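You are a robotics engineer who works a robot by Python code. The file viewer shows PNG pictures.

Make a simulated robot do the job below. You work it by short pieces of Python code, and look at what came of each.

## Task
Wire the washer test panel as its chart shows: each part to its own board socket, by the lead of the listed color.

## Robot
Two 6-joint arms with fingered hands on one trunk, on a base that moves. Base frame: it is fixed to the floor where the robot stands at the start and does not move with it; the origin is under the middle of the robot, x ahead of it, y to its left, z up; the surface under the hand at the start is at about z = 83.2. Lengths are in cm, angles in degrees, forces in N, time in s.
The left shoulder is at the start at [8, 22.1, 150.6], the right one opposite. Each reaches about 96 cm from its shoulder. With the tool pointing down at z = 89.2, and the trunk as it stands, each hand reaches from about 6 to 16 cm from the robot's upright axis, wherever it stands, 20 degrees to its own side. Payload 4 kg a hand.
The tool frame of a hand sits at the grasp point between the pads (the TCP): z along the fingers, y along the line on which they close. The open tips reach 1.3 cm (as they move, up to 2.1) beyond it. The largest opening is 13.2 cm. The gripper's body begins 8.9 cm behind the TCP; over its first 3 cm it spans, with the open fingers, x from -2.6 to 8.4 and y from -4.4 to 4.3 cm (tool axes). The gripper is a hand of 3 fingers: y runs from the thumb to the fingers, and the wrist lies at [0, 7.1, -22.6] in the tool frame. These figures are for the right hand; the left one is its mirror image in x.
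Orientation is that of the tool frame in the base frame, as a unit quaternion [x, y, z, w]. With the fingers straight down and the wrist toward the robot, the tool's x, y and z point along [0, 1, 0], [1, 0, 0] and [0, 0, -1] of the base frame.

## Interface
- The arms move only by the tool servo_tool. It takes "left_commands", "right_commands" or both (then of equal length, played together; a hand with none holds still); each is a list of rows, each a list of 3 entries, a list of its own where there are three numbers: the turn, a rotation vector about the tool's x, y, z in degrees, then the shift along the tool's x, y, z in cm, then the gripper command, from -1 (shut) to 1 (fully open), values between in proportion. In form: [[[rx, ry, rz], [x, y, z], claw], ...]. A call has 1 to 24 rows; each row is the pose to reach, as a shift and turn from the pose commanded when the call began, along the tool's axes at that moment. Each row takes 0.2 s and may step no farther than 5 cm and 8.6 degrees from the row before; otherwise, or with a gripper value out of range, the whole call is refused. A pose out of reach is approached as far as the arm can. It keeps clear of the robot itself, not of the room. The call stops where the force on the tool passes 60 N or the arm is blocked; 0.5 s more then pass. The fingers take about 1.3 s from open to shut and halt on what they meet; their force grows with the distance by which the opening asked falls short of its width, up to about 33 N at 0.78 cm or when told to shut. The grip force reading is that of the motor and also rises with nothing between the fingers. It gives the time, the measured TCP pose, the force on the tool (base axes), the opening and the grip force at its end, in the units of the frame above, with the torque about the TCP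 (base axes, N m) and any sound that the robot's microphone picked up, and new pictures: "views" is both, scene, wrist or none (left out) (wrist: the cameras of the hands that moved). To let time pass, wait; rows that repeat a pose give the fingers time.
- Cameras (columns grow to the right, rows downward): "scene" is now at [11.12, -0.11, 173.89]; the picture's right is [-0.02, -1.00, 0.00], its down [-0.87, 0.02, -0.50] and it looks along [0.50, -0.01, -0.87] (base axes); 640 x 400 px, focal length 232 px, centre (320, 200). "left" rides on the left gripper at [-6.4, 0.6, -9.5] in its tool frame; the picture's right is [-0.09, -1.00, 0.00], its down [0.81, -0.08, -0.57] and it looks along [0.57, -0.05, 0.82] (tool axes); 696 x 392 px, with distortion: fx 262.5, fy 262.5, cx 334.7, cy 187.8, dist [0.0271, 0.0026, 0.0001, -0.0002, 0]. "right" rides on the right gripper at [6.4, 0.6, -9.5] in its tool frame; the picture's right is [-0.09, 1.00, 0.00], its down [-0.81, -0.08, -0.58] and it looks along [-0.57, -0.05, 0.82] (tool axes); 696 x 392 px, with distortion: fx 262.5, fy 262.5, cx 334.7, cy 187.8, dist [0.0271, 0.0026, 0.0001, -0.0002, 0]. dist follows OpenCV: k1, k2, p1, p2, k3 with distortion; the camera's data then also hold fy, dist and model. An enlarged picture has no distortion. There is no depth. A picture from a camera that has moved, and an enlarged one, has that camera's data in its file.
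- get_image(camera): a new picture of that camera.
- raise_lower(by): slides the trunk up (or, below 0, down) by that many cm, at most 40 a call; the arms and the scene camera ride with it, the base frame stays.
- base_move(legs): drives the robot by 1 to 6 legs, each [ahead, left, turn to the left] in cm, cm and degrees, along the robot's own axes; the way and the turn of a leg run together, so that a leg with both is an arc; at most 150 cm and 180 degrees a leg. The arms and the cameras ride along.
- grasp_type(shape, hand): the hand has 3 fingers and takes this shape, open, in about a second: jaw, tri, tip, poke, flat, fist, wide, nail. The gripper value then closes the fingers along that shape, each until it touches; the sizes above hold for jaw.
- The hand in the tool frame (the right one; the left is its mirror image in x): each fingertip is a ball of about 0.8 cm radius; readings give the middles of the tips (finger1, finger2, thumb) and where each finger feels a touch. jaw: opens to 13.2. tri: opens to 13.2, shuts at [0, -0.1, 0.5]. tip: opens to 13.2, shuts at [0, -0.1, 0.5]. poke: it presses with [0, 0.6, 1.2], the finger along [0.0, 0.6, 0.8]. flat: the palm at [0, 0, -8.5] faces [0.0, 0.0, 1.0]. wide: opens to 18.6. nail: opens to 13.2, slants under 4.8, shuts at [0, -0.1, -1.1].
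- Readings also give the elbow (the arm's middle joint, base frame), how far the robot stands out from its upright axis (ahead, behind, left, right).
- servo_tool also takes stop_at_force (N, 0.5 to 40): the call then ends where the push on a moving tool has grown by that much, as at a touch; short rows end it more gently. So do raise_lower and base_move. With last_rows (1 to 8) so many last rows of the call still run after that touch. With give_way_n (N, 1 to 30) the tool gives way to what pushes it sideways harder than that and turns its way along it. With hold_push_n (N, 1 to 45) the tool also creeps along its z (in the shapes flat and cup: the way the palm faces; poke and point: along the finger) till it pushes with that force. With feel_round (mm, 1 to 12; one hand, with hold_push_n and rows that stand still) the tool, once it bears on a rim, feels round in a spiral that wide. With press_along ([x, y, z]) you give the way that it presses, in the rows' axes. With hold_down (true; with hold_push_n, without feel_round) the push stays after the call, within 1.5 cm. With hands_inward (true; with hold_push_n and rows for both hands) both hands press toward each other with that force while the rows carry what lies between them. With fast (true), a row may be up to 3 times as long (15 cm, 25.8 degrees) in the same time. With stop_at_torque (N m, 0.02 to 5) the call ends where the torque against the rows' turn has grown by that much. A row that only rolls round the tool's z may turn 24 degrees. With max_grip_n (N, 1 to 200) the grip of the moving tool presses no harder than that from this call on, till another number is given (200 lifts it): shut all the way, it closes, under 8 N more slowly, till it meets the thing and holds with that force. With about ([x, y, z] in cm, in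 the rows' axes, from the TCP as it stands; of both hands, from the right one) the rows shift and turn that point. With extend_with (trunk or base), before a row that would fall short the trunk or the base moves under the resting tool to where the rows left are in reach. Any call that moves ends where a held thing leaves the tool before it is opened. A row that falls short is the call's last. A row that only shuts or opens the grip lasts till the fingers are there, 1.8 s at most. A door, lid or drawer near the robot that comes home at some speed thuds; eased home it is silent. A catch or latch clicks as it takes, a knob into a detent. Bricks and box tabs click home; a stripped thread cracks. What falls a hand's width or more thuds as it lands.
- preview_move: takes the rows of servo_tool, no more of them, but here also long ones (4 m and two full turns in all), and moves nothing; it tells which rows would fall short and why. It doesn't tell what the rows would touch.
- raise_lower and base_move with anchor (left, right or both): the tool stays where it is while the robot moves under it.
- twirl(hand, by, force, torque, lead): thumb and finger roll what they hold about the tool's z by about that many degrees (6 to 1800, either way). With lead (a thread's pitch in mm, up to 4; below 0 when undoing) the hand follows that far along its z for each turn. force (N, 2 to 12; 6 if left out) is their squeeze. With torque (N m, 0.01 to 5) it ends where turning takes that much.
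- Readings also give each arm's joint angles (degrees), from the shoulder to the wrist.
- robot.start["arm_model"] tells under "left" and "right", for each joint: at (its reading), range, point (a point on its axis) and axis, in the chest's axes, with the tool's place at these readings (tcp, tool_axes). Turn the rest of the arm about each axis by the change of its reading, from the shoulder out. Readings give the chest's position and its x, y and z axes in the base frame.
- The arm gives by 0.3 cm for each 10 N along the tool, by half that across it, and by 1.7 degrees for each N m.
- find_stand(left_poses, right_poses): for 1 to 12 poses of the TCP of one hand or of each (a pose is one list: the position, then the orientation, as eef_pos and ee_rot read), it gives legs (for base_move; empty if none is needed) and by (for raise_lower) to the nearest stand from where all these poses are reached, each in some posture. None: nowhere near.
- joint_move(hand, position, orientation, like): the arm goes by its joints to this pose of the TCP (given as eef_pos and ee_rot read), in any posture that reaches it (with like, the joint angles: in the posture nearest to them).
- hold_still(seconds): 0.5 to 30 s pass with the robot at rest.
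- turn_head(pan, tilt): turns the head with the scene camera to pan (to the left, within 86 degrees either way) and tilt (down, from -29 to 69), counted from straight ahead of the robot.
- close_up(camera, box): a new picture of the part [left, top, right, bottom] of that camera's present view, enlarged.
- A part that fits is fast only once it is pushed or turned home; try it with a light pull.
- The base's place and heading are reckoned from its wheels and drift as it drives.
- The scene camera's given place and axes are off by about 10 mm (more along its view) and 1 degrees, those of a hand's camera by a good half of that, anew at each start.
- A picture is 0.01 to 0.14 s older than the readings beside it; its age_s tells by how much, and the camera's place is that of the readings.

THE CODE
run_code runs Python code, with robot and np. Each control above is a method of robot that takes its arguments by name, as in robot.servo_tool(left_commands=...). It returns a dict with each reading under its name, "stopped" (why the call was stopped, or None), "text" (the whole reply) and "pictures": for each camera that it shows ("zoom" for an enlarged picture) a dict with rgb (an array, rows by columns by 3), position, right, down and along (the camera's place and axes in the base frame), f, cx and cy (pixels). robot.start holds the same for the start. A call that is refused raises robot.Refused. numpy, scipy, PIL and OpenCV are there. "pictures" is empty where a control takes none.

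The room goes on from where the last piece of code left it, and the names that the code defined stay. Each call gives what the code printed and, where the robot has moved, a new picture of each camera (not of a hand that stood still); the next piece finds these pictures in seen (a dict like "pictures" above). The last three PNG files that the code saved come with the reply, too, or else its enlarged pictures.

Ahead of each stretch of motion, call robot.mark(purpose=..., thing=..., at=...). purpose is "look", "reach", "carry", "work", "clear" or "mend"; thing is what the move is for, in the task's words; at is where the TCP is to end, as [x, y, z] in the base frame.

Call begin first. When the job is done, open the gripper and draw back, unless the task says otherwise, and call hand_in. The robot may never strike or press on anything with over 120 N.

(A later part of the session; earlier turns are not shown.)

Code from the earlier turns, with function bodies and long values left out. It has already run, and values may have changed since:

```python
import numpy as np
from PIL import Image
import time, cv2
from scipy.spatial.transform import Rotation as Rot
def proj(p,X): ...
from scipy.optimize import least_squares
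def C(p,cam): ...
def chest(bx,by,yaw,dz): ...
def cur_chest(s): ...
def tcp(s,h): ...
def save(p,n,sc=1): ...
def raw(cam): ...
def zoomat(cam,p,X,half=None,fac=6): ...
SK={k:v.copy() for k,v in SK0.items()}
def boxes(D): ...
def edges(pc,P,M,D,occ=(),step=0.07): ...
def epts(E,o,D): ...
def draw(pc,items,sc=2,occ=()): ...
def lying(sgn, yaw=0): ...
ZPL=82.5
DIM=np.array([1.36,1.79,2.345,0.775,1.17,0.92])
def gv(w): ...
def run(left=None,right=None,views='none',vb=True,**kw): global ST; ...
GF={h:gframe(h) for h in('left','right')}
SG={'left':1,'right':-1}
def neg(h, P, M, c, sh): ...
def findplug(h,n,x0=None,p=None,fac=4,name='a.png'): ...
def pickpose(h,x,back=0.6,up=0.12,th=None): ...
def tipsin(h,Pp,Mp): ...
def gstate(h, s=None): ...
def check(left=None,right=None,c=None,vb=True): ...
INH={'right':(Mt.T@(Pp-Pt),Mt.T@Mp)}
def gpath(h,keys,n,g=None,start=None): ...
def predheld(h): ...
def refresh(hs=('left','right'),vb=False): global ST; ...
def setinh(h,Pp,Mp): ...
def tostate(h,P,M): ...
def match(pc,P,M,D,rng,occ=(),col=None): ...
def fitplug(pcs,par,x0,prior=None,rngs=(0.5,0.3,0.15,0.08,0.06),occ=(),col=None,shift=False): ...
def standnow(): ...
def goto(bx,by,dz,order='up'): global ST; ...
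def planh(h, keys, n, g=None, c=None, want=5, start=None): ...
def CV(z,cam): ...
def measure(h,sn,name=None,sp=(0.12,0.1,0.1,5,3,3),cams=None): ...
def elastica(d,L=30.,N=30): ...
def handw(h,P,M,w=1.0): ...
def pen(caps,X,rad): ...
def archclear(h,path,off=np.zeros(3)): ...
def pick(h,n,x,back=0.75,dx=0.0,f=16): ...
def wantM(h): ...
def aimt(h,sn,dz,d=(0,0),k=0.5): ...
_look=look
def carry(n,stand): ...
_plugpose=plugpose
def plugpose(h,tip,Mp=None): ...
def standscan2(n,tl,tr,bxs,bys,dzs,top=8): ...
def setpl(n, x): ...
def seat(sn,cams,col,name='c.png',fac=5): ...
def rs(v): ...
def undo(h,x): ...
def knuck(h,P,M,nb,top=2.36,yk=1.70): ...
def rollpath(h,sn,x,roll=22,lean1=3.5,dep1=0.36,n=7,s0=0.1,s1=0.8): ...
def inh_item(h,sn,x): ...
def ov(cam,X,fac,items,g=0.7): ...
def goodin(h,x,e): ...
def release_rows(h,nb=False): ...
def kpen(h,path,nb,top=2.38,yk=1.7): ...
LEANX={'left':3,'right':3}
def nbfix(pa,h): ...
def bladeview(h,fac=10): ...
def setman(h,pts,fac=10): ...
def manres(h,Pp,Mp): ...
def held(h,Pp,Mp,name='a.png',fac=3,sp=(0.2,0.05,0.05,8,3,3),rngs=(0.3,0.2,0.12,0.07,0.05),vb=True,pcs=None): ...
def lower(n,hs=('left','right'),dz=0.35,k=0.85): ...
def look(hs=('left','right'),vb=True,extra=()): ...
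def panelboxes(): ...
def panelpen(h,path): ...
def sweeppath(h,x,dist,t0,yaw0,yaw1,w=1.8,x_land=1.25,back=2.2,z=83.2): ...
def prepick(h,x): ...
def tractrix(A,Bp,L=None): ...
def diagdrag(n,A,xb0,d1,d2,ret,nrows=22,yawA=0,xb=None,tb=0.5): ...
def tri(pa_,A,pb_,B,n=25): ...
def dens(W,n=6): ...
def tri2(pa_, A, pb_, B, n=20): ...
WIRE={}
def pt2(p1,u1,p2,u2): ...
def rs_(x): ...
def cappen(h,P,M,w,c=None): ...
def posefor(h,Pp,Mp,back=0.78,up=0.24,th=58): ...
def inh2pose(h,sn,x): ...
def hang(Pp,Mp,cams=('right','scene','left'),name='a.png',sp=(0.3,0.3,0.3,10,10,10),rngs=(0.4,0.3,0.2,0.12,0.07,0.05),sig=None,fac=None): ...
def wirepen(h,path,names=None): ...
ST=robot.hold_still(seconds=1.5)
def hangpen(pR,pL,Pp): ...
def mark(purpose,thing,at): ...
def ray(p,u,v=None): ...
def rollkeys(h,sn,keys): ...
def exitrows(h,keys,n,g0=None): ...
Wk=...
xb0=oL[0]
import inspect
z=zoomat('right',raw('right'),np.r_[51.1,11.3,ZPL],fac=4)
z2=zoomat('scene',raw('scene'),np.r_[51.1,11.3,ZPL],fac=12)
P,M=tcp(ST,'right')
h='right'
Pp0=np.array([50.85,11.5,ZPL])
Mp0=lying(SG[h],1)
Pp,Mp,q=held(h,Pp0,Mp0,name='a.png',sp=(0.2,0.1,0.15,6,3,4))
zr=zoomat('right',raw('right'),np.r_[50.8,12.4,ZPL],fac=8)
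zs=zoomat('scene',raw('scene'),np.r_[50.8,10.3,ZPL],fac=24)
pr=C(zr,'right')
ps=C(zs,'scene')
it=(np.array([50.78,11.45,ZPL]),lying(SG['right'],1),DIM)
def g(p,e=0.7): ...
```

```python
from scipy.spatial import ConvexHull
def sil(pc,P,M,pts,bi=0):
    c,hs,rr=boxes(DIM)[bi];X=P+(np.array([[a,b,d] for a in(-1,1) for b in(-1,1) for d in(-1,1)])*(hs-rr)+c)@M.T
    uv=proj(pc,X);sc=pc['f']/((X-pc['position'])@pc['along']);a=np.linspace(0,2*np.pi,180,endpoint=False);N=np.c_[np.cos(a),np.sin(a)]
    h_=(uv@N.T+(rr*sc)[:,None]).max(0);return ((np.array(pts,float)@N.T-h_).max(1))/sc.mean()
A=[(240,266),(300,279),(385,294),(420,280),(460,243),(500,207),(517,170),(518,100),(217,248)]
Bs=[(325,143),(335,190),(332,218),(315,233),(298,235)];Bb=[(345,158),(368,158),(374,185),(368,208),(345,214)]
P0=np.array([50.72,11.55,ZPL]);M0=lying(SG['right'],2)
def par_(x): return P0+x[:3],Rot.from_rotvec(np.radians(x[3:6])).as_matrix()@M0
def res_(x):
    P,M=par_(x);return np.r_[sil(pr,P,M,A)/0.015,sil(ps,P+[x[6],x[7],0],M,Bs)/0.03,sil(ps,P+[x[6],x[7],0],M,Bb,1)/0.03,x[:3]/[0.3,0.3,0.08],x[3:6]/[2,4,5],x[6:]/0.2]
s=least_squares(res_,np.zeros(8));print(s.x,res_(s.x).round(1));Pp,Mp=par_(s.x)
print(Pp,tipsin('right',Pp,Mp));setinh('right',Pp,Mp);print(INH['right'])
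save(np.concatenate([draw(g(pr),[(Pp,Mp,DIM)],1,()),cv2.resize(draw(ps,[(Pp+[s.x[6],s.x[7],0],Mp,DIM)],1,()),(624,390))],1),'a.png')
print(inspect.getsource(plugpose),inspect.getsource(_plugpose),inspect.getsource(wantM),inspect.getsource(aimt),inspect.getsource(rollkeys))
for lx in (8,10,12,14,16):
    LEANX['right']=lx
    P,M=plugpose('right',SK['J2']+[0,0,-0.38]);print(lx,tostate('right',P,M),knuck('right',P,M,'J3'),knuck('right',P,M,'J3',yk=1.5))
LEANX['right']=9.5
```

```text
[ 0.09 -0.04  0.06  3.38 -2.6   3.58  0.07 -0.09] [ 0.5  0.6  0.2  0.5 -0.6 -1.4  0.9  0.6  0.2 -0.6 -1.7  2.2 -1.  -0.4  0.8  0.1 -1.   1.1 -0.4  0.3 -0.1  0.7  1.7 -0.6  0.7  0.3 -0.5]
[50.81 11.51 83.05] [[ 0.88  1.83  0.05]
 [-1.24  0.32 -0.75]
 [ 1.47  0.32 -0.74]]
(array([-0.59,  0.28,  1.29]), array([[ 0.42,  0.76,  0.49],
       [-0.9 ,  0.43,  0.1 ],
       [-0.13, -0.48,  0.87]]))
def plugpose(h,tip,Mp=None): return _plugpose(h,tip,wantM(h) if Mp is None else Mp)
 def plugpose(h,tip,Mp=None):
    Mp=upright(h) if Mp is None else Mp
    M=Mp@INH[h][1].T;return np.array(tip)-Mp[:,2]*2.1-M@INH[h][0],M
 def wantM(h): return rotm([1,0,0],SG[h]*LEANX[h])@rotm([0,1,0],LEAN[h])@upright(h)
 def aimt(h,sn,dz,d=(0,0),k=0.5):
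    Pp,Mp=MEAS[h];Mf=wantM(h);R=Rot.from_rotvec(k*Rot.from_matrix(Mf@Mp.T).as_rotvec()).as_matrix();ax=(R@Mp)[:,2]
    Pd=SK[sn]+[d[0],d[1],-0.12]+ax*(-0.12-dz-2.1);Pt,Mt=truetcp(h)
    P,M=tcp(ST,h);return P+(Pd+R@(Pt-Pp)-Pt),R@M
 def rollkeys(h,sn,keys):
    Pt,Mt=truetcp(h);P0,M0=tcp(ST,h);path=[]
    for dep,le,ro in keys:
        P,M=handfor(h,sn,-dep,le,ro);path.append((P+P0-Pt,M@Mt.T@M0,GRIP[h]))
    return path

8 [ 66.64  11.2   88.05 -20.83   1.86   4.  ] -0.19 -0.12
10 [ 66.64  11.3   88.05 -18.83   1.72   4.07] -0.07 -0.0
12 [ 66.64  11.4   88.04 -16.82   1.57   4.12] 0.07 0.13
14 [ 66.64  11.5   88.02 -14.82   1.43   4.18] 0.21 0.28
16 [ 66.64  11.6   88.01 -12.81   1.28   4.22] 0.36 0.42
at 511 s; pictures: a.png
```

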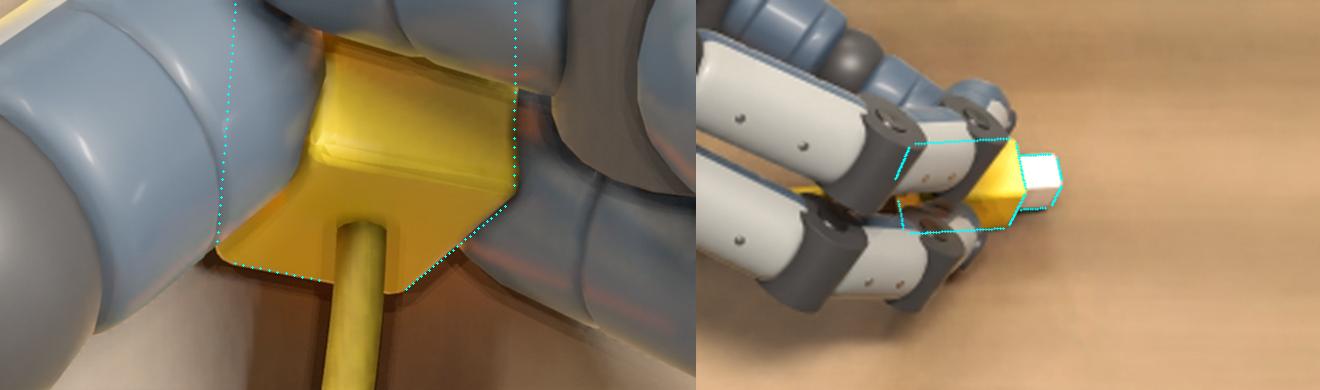

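```python
print(xb0)
pa,c_,xb=diagdrag('yellow','right',xb0,(-6.8,0.7),(-10.3,4.8),(1.0,1.8),yawA=0)
if c_[0]>2 and c_[1]>2 and c_[2]:
    mark('carry','yellow lead',pa['right'][-1][0]);r=run(pa['left'],pa['right']);refresh()
    oL=findplug('left','yellowL',xb)
```

```text
[54.42 43.64 -1.85]
predict [52.27 37.07] -21.258998986600233 end dist 29.66748730468976 max dist 31.690589481247834
margins {'left': (13.1, 0, [2.0, 15.0, 0.0, 118.0, 6.0, -102.0, 148.0]), 'right': (7.4, 6, [-40.0, 2.0, 0.0, 116.0, -44.0, -103.0, 165.0])} 
 arms (3.4, 'wrist', 'hand', 21) low {'left': (86.2, 't1', 21), 'right': (83.2, 'l1', 0)} step [1.8 6.4]
(7.4, 3.4, np.True_)
panel (-2.79, 'plugDRAIN') (-1.05, 'panel') pick [(-0.86, 'panel')] 22.3 arch (-2.2, 't3', 'black', 15)
t 516.4 stopped None
  left [52.55 34.03 88.08] F [-0.9, -1.2, 0.0] T [-0.01, 0.0, 0.01] w 2.62 gf 0.0 q [-41.3, 7.6, 0.0, 108.7, -43.1, -89.8, 147.1]
  right [42.1  8.4 87.8] F [0.0, 0.7, 0.4] T [-0.03, -0.01, 0.0] w 0.26 gf 15.8 q [4.0, -7.1, 0.0, 138.2, 31.8, -97.8, 163.2]
  > right_touch: [-, [-0.89, 0.84, 0.49], [-0.2, -0.31, 0.38]]
  > left joints allow a turn about the tool's z of: [40.0, -20.0]
  > right joints allow a turn about the tool's z of: [10.0, -40.0]
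  err left [ 0.03 -0.1   0.1 ] [ 0.21 -0.02 -0.07]
  err right [-0.02 -0.34 -0.08] [0.14 0.21 0.39]
yellowL [ 51.78  36.35 -27.35] shift [-0.49 -0.72 -6.09] (188, 0.99, 0.0049)
at 516 s; pictures: scene, right, left, a.png
```

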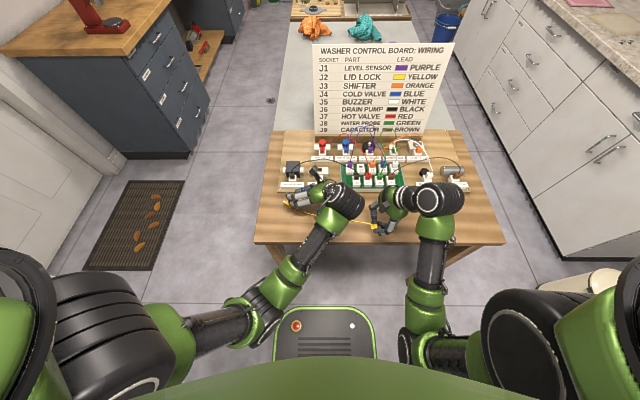

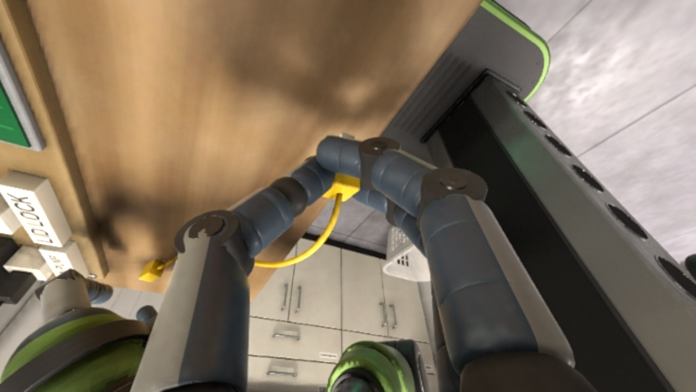

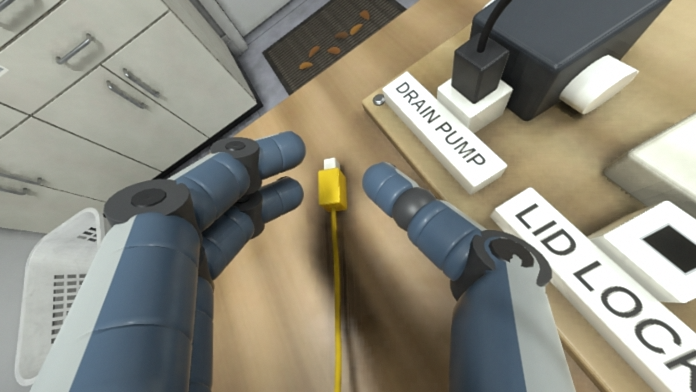

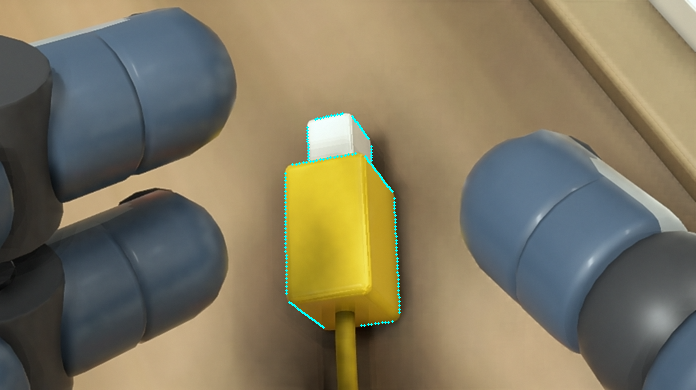

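```python
x=oL[0]
Pk=[(*pickpose('left',x,0.8,0.24),gv(1.8))]
print(panelpen('left',Pk),neg('left',*Pk[0][:2],cur_chest(ST),1)[0],check(left=Pk,vb=False))
print(ST['right_fingertips'],ST['right_touch'])
Pp,Mp=predheld('right')
zr=zoomat('right',raw('right'),Pp,fac=3);zs=zoomat('scene',raw('scene'),Pp,fac=16)
save(np.concatenate([draw(g(C(zr,'right')),[(Pp,Mp,DIM)],1,()),cv2.resize(draw(C(zs,'scene'),[(Pp,Mp,DIM)],1,()),(624,390))],1),'a.png')
```

```text
[(-2.0, 'panel')] 26.113428131046163 (8.8, 7.2, np.True_)
[[1.18, -0.04, 0.24], [-1.23, 1.45, 0.66], [-0.08, -0.97, 0.3]] [None, [-0.89, 0.84, 0.49], [-0.2, -0.31, 0.38]]
at 516 s; pictures: a.png
```

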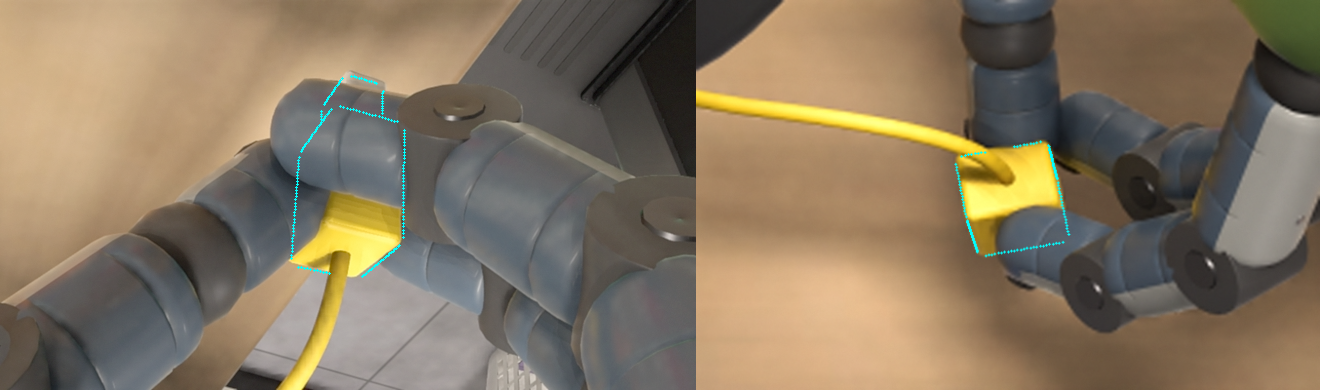

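```python
ok=pick('left','yellow',oL[0],back=0.8);print(ok,INH['left'],ST['left_fingertips'],ST['left_touch'])
```

```text
t 519.0 stopped None
  left [51.6  35.5  84.04] F [0.6, -0.4, -0.8] T [0.02, 0.02, -0.02] w 1.79 gf 0.1 q [-40.4, 0.4, 0.0, 110.4, -39.8, -81.6, 146.0]
  > right_touch: [-, [-0.86, 0.93, 0.53], [-0.25, -0.4, 0.43]]
  > left joints allow a turn about the tool's z of: [60.0, -20.0]
  err left [-0.05  0.03  0.01] [-0.22  0.39 -0.02]
yellowL [ 51.85  36.23 -27.15] shift [ 0.06 -0.12  0.2 ] (165, 0.99, 0.0021)
[[-0.88 -2.27  0.48]
 [-1.87 -0.44 -0.78]
 [ 1.86 -0.02 -0.84]]
corr [ 0.04 -0.05  0.03]
t 520.7 stopped None
  left [51.6  35.47 84.08] F [0.1, -0.3, -0.5] T [0.01, -0.01, 0.01] w 0.76 gf 16.1 q [-40.5, 0.3, 0.0, 110.4, -40.2, -81.3, 146.3]
  > left_touch: [-, [0.87, 0.73, 0.49], [0.22, -0.61, 0.42]]
  > right_touch: [-, [-0.85, 0.98, 0.51], [-0.24, -0.37, 0.36]]
  > left joints allow a turn about the tool's z of: [60.0, -20.0]
  err left [-0.08  0.12  0.17] [-0.3  -0.18 -0.23]
held left [-0.19 -0.03  0.09 -0.29  1.32 -2.65] (50, 0.92, 0.0048) man 
[[ 0.44 -1.79  0.16]
 [-1.37 -0.24 -0.84]
 [ 1.34 -0.19 -0.83]]
True (array([0.38, 0.02, 1.23]), array([[-0.45,  0.74, -0.51],
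       [-0.89, -0.43,  0.16],
       [-0.1 ,  0.52,  0.85]])) [[-1.22, 0.42, 0.39], [1.24, 1.2, 0.53], [0.06, -1.23, 0.3]] [None, [0.87, 0.73, 0.49], [0.22, -0.61, 0.42]]
at 521 s; pictures: scene, left, b.png, c.png
```

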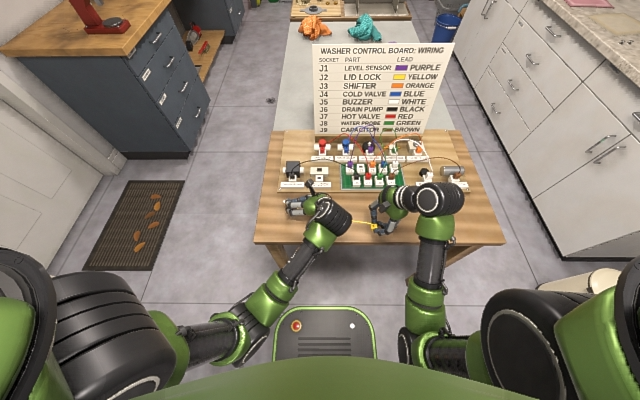

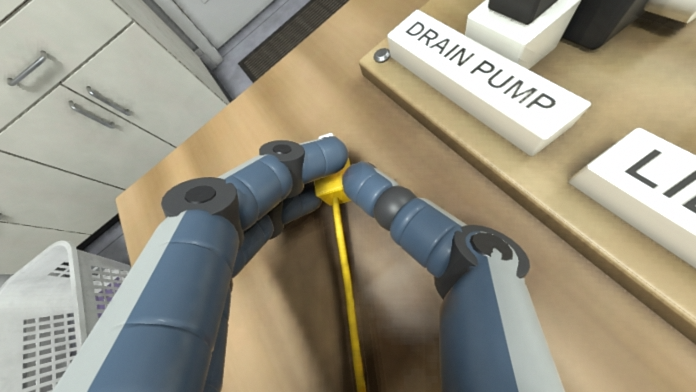

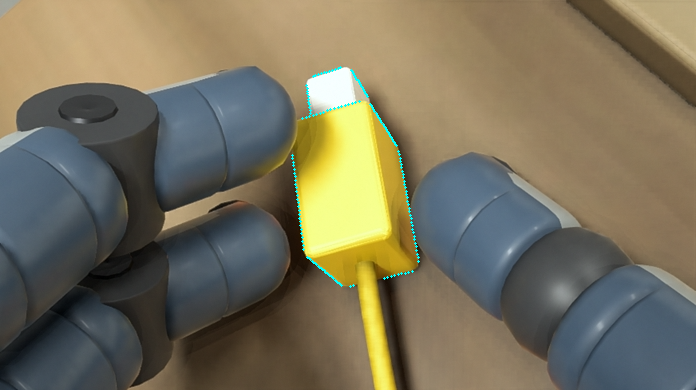

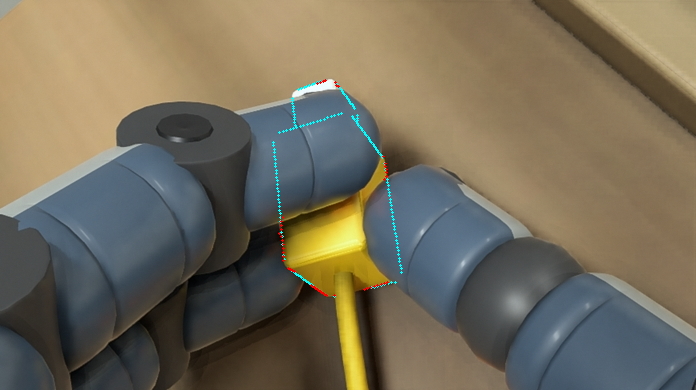

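```python
LEANX['right']=11
for h,sn in (('left','LID'),('right','J2')): print(h,tostate(h,*plugpose(h,SK[sn]+[0,0,1.3])))
standscan2('yellow',(-27,),(-18,0),(4,6,8,10,12),(17,19,21,23),(-8,-5,-2,1,4),top=14)
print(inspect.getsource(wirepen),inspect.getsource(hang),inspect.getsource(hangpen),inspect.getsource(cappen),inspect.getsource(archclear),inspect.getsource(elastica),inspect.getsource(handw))
print(Wk)
for k,v in WIRE.items(): print(k,v.round(1).tolist())
```

```text
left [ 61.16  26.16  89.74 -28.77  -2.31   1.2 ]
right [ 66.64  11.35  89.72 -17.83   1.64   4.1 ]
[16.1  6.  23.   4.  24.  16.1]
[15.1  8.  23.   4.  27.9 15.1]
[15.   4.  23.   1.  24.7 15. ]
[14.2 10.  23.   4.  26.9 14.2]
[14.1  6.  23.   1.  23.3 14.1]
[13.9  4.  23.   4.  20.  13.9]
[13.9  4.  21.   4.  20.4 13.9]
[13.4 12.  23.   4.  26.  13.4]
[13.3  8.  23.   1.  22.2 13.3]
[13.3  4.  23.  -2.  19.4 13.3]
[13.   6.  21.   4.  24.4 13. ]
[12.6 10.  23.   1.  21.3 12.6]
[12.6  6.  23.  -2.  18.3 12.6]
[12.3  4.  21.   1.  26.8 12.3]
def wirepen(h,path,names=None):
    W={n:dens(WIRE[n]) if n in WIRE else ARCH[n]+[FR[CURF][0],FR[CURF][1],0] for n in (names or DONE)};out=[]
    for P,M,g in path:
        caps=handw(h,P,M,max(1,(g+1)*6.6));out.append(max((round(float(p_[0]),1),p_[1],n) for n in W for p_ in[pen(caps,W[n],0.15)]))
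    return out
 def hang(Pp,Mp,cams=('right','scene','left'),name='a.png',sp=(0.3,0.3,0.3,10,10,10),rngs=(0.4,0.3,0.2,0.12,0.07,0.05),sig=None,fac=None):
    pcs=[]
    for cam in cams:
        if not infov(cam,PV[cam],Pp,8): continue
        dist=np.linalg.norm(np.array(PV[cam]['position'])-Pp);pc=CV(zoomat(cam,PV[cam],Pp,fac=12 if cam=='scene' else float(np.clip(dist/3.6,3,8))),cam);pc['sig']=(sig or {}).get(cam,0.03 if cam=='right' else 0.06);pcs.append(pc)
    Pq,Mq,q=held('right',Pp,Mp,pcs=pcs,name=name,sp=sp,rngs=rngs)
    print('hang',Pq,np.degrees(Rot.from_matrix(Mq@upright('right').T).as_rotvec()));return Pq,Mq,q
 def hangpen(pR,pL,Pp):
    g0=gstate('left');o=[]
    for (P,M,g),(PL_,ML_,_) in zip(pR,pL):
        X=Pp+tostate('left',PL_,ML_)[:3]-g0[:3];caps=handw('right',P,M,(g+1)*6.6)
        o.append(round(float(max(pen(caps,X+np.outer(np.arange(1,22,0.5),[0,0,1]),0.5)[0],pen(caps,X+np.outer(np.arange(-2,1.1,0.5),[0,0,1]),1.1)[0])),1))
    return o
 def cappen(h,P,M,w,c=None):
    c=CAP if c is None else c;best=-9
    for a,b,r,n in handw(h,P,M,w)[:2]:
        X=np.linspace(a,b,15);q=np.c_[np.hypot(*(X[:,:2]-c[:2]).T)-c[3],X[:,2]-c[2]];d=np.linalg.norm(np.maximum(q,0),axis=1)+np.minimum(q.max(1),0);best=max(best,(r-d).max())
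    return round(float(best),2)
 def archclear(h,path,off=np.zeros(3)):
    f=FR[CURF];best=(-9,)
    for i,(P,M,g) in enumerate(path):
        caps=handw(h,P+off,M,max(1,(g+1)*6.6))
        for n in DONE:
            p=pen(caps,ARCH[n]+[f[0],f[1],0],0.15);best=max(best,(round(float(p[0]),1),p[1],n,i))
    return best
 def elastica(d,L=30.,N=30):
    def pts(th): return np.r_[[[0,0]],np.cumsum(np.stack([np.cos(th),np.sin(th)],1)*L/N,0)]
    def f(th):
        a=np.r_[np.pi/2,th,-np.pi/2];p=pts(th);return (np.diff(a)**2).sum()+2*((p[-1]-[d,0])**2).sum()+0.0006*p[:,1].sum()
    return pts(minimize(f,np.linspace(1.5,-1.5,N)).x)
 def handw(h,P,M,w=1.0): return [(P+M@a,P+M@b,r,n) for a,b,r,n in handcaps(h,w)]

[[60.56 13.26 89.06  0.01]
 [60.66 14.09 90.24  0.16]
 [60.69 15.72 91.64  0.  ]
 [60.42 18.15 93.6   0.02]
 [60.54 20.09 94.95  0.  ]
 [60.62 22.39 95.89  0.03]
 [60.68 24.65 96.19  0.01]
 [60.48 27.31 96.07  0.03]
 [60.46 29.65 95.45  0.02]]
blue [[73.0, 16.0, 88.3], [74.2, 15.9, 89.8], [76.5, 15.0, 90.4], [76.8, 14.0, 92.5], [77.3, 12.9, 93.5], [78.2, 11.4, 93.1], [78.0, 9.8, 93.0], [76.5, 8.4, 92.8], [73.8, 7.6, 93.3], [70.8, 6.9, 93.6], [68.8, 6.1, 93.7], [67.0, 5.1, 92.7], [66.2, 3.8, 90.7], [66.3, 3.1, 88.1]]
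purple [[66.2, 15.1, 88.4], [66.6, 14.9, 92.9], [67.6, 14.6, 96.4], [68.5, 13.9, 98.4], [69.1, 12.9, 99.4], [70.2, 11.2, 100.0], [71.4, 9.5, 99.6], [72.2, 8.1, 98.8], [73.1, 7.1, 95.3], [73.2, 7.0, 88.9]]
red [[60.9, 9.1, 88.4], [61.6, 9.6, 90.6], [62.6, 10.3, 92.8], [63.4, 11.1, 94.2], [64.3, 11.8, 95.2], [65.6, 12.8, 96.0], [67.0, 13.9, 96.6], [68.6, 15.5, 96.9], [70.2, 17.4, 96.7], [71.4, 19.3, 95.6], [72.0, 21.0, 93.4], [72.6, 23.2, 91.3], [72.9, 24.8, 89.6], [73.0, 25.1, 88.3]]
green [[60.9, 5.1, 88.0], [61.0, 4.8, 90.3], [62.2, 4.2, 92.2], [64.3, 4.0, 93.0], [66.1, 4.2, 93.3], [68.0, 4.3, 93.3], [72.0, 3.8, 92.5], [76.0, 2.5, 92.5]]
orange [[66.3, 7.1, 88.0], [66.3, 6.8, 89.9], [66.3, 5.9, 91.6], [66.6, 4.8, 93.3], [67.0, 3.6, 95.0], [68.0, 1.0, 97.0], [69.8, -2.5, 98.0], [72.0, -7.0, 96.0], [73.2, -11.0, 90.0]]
at 521 s; pictures: none, as the robot has not moved
```

```python
WIRE['black']=np.r_[[[60.9,13.1,88.0]],Wk[:,:3],[[60.6,32.0,94.0],[60.9,34.0,91.7],[61.1,35.1,89.8],[61.2,35.6,88]]]
from PIL import ImageDraw
COLS=dict(black=(0,0,0),red=(220,0,0),blue=(0,0,220),purple=(140,0,180),green=(0,150,0),orange=(255,130,0),yellow=(200,180,0))
def diagram(poses,name='a.png',xr=(48,80),yr=(-6,46),zr_=(82,110),sc=16,extra={}):
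    def view(ia,ib,ra,rb,fa):
        W=int((ra[1]-ra[0])*sc);H=int((rb[1]-rb[0])*sc);im=Image.new('RGB',(W,H),'white');d=ImageDraw.Draw(im,'RGBA')
        f=lambda p:(((ra[1]-p[ia]) if fa else (p[ia]-ra[0]))*sc,(rb[1]-p[ib])*sc)
        for v in range(int(np.ceil(ra[0]/5))*5,int(ra[1])+1,5):
            p=np.zeros(3);p[ia]=v;u=f(p)[0];d.line([(u,0),(u,H)],fill=(220,220,220));d.text((u+2,2),str(v),fill=(0,0,0))
        for v in range(int(np.ceil(rb[0]/5))*5,int(rb[1])+1,5):
            p=np.zeros(3);p[ib]=v;u=f(p)[1];d.line([(0,u),(W,u)],fill=(220,220,220));d.text((2,u+2),str(v),fill=(0,0,0))
        for h,P,M,w in poses:
            for a,b,r,n in handw(h,P,M,w):
                lay=Image.new('L',(W,H),0);dl=ImageDraw.Draw(lay)
                for X in np.linspace(a,b,25):
                    u,v=f(X);dl.ellipse([u-r*sc,v-r*sc,u+r*sc,v+r*sc],fill=55)
                im.paste((60,110,160) if n[0]=='t' else (160,60,60) if n[:3]=='cam' else (90,90,90),mask=lay);d.text(f((a+b)/2),n,fill=(0,0,0))
        for n,Wp in {**WIRE,**extra}.items(): d.line([f(p) for p in Wp],fill=COLS.get(n,(0,0,0)),width=3)
        for n,p in SK.items():
            u,v=f(p);d.rectangle([u-5,v-5,u+5,v+5],outline=(0,0,0));d.text((u+6,v),n,fill=(0,0,0))
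        return np.array(im)
    A=view(1,0,yr,xr,True);B=view(1,2,yr,zr_,True);Cc=view(0,2,xr,zr_,False)
    top=np.concatenate([A,np.full((A.shape[0],Cc.shape[1],3),255,np.uint8)],1);save(np.concatenate([top,np.concatenate([B,Cc],1)],0),name)
PLf=plugpose('left',SK['LID']+[0,0,-0.9]);PRf=plugpose('right',SK['J2']+[0,0,-0.4])
diagram([('left',*PLf,1.0),('right',*PRf,1.0)])
for c in handw('left',*PLf): print(c[3],c[0].round(1),c[1].round(1),c[2],pen([c],dens(WIRE['black']),0.15))
```

```text
t1 [62.6 26.1 87.5] [63.9 26.4 89.2] 0.82 (np.float64(-6.7144422668531485), 't1', np.float64(96.12078783087085))
t2 [63.9 26.4 89.2] [66.4 26.8 92.2] 1.0 (np.float64(-5.849484675946746), 't2', np.float64(96.12078783087085))
t3 [66.4 26.8 92.2] [65.4 29.4 95.5] 1.25 (np.float64(-3.5512669163264774), 't3', np.float64(95.57629524977357))
u1 [60.8 28.  86.4] [59.3 29.6 87.5] 0.82 (np.float64(-5.172551376364373), 'u1', np.float64(90.56))
u2 [59.3 29.6 87.5] [58.3 31.9 90.4] 1.0 (np.float64(-2.390186116057218), 'u2', np.float64(92.16))
u3 [58.3 31.9 90.4] [60.2 33.1 94.2] 1.15 (np.float64(0.43697848660133176), 'u3', np.float64(93.54))
l1 [59.7 26.2 87.5] [58.2 27.8 88.7] 0.82 (np.float64(-6.181110915985807), 'l1', np.float64(93.08))
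l2 [58.2 27.8 88.7] [57.2 30.1 91.5] 1.0 (np.float64(-3.4467648124018084), 'l2', np.float64(94.29036393334891))
l3 [57.2 30.1 91.5] [59.2 31.3 95.3] 1.15 (np.float64(-0.24976002921958118), 'l3', np.float64(94.58072786669781))
palm [64.  31.5 97.7] [61.1 32.9 97.3] 3.0 (np.float64(-0.16507531531031194), 'palm', np.float64(94.58072786669781))
hand [62.7 33.  99. ] [ 60.8  36.2 102.3] 3.9 (np.float64(-1.2101908243478166), 'hand', np.float64(94.87109180004673))
flange [ 60.8  36.2 102.3] [ 57.3  40.7 106.4] 4.0 (np.float64(-5.087329922861812), 'flange', np.float64(94.29036393334891))
brk [63.6 35.5 97.5] [65.3 37.9 94. ] 0.8 (np.float64(-4.871785350353513), 'brk', np.float64(94.0))
cam [65.3 37.9 94. ] [65.4 38.  94. ] 1.8 (np.float64(-4.345920670285168), 'cam', np.float64(91.32000000000001))
at 521 s; pictures: a.png
```

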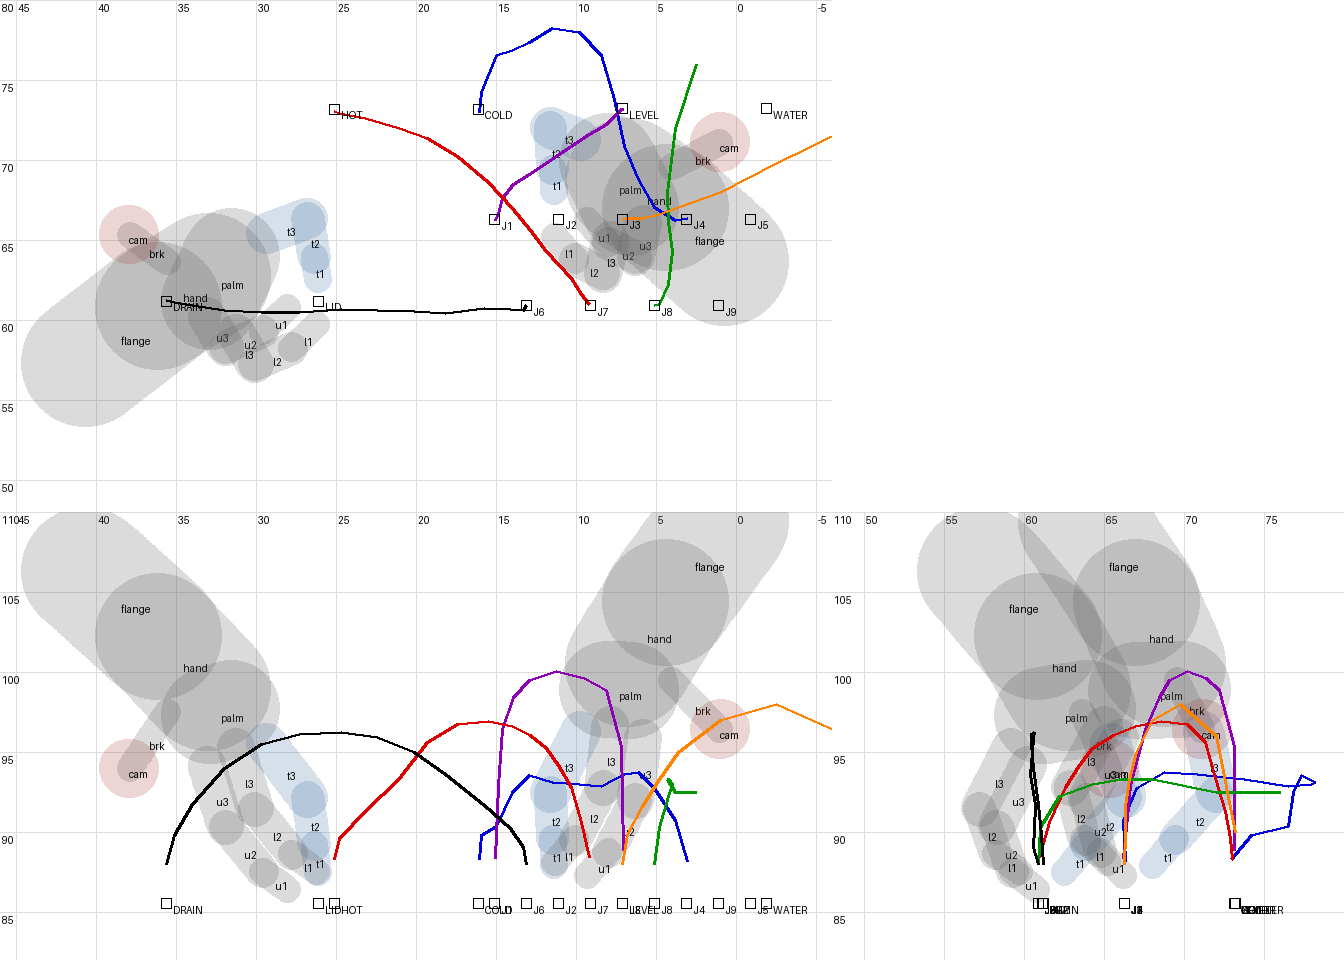

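```python
sn_=standnow();print(sn_)
standscan2('yellow',(-29,),(-18,0),(sn_[0],),(sn_[1],),(-8,-5,-2,0,2,4),top=8)
def yplan(gl,gr,c=None,n=24):
    tl=tostate('left',*plugpose('left',SK['LID']+[0,0,1.3]));tr=tostate('right',*plugpose('right',SK['J2']+[0,0,1.3]))
    kl=[(0.42,np.r_[tl[0]+3.6,tl[1]+1.0,103,tl[3]*0.85+gl[3]*0.15,tl[4]-2,tl[5]]),(0.72,np.r_[tl[0]+4.6,tl[1]+0.3,94.0,tl[3:]]),(1,tl)]
    kr=[(0.42,np.r_[tr[0]-1.5,tr[1]-1.5,103.5,tr[3:]]),(0.72,np.r_[tr[0],tr[1]-1.3,95.5,tr[3:]]),(1,tr)]
    return {'left':planh('left',kl,n,c=c,start=gl),'right':planh('right',kr,n,c=c,start=gr)}
dzs=-2-sn_[2];gl=gstate('left')+[0,0,dzs,0,0,0];gr=gstate('right')+[0,0,dzs,0,0,0];print(gl,gr)
c2=chest(sn_[0],sn_[1],0,-2);pa=yplan(gl,gr,c2);check(pa['left'],pa['right'],c=c2)
for i in range(24): print(i,tostate('left',*pa['left'][i][:2]).round(1),wirepen('left',pa['left'][i:i+1]),tostate('right',*pa['right'][i][:2]).round(1),wirepen('right',pa['right'][i:i+1]))
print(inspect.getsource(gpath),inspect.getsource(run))
```

```text
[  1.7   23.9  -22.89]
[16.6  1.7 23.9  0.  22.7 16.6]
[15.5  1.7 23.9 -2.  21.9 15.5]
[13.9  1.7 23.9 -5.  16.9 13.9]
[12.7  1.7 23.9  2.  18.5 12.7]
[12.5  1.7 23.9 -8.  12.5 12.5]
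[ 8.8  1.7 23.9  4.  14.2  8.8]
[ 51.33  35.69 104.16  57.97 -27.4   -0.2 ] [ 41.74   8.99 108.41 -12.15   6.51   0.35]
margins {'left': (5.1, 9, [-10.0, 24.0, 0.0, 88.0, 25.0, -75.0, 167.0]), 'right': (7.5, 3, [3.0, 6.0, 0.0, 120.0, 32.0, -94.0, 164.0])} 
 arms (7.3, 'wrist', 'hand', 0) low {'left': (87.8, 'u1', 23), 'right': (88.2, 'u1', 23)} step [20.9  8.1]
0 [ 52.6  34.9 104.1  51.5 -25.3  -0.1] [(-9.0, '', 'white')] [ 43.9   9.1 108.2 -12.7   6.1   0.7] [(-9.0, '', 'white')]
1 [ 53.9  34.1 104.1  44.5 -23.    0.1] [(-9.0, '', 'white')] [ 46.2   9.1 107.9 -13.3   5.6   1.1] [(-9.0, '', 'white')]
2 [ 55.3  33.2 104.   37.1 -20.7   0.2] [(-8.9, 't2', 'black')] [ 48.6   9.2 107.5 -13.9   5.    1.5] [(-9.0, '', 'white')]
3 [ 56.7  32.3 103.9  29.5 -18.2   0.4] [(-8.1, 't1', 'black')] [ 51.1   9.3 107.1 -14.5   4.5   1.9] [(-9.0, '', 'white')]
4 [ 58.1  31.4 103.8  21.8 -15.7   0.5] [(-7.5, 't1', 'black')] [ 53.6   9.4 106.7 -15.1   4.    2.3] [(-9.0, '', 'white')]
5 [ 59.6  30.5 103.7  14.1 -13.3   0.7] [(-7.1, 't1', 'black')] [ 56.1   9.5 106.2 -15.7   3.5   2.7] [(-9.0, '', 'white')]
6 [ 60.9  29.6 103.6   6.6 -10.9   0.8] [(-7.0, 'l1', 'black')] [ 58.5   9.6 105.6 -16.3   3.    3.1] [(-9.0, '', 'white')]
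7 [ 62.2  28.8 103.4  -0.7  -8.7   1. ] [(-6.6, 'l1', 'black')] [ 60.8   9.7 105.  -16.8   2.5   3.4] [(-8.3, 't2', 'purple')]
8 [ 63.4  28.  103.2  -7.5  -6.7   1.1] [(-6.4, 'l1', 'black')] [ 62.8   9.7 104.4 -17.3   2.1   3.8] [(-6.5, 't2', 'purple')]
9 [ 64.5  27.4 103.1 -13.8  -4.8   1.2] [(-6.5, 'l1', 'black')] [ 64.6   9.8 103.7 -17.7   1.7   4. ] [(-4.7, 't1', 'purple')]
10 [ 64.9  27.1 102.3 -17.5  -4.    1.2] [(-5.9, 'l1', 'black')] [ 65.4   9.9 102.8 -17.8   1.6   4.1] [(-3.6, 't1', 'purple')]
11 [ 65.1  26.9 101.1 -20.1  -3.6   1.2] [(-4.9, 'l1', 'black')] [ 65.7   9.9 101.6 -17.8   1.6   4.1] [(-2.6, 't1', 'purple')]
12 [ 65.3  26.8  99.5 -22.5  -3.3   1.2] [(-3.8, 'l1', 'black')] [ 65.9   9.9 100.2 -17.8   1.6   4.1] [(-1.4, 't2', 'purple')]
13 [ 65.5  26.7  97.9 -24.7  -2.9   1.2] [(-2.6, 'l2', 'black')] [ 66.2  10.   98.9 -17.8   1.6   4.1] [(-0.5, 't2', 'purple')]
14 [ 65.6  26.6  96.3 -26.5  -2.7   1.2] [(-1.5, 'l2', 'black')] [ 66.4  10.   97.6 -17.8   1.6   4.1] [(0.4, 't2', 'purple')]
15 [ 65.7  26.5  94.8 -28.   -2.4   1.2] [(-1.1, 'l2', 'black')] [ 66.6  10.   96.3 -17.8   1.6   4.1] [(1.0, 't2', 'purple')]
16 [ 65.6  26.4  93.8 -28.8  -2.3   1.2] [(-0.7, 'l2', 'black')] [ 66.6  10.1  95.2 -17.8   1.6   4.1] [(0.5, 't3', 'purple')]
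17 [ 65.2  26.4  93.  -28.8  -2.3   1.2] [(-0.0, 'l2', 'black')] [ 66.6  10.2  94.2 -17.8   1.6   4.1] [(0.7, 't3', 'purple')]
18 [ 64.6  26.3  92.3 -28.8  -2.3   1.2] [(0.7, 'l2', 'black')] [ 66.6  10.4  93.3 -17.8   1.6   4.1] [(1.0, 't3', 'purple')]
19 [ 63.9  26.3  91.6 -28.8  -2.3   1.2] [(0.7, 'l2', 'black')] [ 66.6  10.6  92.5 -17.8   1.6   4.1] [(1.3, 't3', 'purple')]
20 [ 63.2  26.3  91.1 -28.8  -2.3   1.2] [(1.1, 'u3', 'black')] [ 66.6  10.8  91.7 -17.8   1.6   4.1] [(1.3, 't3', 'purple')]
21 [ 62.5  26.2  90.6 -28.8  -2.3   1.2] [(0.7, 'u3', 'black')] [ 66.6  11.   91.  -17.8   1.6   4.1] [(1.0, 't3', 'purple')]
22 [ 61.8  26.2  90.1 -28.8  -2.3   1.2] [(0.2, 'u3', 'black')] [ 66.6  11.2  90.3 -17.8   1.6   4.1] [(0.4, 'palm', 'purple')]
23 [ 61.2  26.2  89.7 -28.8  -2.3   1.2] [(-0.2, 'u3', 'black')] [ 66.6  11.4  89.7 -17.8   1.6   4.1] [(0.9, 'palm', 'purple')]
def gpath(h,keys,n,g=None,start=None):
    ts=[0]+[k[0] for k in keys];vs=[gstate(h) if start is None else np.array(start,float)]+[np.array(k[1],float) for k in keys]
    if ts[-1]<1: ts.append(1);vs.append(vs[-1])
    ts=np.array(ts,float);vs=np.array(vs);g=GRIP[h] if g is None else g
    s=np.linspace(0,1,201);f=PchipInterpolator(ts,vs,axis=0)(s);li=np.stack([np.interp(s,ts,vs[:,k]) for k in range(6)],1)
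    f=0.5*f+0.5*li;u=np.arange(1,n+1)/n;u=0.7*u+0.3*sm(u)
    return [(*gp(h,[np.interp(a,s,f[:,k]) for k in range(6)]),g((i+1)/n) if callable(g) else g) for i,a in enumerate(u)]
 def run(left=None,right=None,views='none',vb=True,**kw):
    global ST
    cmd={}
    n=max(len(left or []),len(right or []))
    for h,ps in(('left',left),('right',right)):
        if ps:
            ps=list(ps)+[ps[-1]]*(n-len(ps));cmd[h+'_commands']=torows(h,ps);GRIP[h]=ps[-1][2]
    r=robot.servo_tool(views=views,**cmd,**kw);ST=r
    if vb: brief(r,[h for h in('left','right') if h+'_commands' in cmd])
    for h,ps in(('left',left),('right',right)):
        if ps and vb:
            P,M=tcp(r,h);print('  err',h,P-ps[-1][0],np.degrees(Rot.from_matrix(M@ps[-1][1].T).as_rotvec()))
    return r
at 521 s; pictures: none, as the robot has not moved
```

```python
mark('carry','yellow lead',tcp(ST,'left')[0]+[0,0,dzs]);goto(sn_[0],sn_[1],-2);refresh()
print(ST['left_gripper_force'],ST['right_gripper_force'],gstate('left'),gstate('right'))
pa=yplan(gstate('left'),gstate('right'));c_=check(pa['left'],pa['right']);print(c_)
if min(ST['left_gripper_force'],ST['right_gripper_force'])>8 and c_[0]>3 and c_[1]>2 and c_[2]:
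    mark('carry','yellow lead',pa['left'][15][0]);r=run(pa['left'][:16],pa['right'][:16]);look()
    for h,sn in (('left','LID'),('right','J2')): measure(h,sn,sp=(0.2,0.15,0.15,8,5,5))
```

```text
t 523.8 stopped None
  left [ 51.67  35.46 104.89] F [0.0, -0.1, 0.4] T [-0.06, 0.03, -0.02] w 0.43 gf 15.4 q [-40.6, 0.6, 0.0, 110.4, -40.4, -81.8, 145.8]
  right [ 42.16   8.47 108.65] F [0.5, 0.4, 0.2] T [0.01, -0.01, 0.0] w 0.25 gf 16.1 q [3.9, -6.8, 0.0, 138.4, 31.7, -98.3, 163.5]
  > left_touch: [-, [0.86, 0.78, 0.51], [0.11, -0.47, 0.28]]
  > right_touch: [-, [-0.88, 0.89, 0.44], [-0.24, -0.42, 0.39]]
stand [ 1.66 23.86 -2.33] 0.4927315565767712
15.4 16.1 [ 51.45  35.56 104.15  58.37 -27.3    0.13] [ 41.79   9.06 108.3  -12.17   6.46   0.3 ]
margins {'left': (8.8, 9, [-10.0, 25.0, 0.0, 86.0, 27.0, -77.0, 163.0]), 'right': (7.3, 2, [4.0, 3.0, 0.0, 125.0, 32.0, -96.0, 165.0])} 
 arms (7.0, 'wrist', 'hand', 0) low {'left': (87.8, 'u1', 23), 'right': (88.2, 'u1', 23)} step [2.6 8. ]
(7.3, 7.0, np.True_)
t 527.6 stopped None
  left [66.11 27.26 95.04] F [0.9, 0.0, -0.8] T [0.06, -0.01, -0.01] w 0.45 gf 16.1 q [-5.9, 22.9, 0.0, 71.6, 45.2, -61.7, 153.9]
  right [66.99  9.38 96.6 ] F [0.6, -0.3, 1.0] T [-0.03, 0.02, 0.01] w 0.31 gf 15.5 q [3.2, 23.4, 0.0, 77.5, 34.5, -71.7, 155.4]
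  > left_touch: [-, [0.86, 0.83, 0.51], [0.03, -0.45, 0.34]]
  > right_touch: [-, [-0.99, 1.02, 0.47], [-0.12, -0.39, 0.41]]
  > left joints allow a turn about the tool's z of: [90.0, -10.0]
  > right joints allow a turn about the tool's z of: [10.0, -110.0]
  err left [0.05 0.1  0.11] [-0.41 -0.32  0.  ]
  err right [ 0.12 -0.    0.11] [-0.06 -0.47 -0.12]
left edgefix [-0.03  0.03  0.01  0.05  0.03 -0.03] {'LID': 36} med 0.007
right edgefix [-0.13 -0.08 -0.04 -0.14  0.19  0.04] {'J2': 36} med 0.005
held left [-0.1   0.02  0.02  0.06  0.09 -1.43] (239, 0.71, 0.0056) man []
   left LID tip err [4.61 0.33 6.69] rot [ 3.38 -0.49 -2.17] pts [20, 131, 88]
held right [ 0.02  0.16 -0.01 -0.28 -1.41  2.57] (150, 0.88, 0.0071) man []
   right J2 tip err [ 0.09 -1.37  8.27] rot [-11.23   0.79  -3.06] pts [30, 12, 108]
at 528 s; pictures: scene, right, left, a.png, b.png
```

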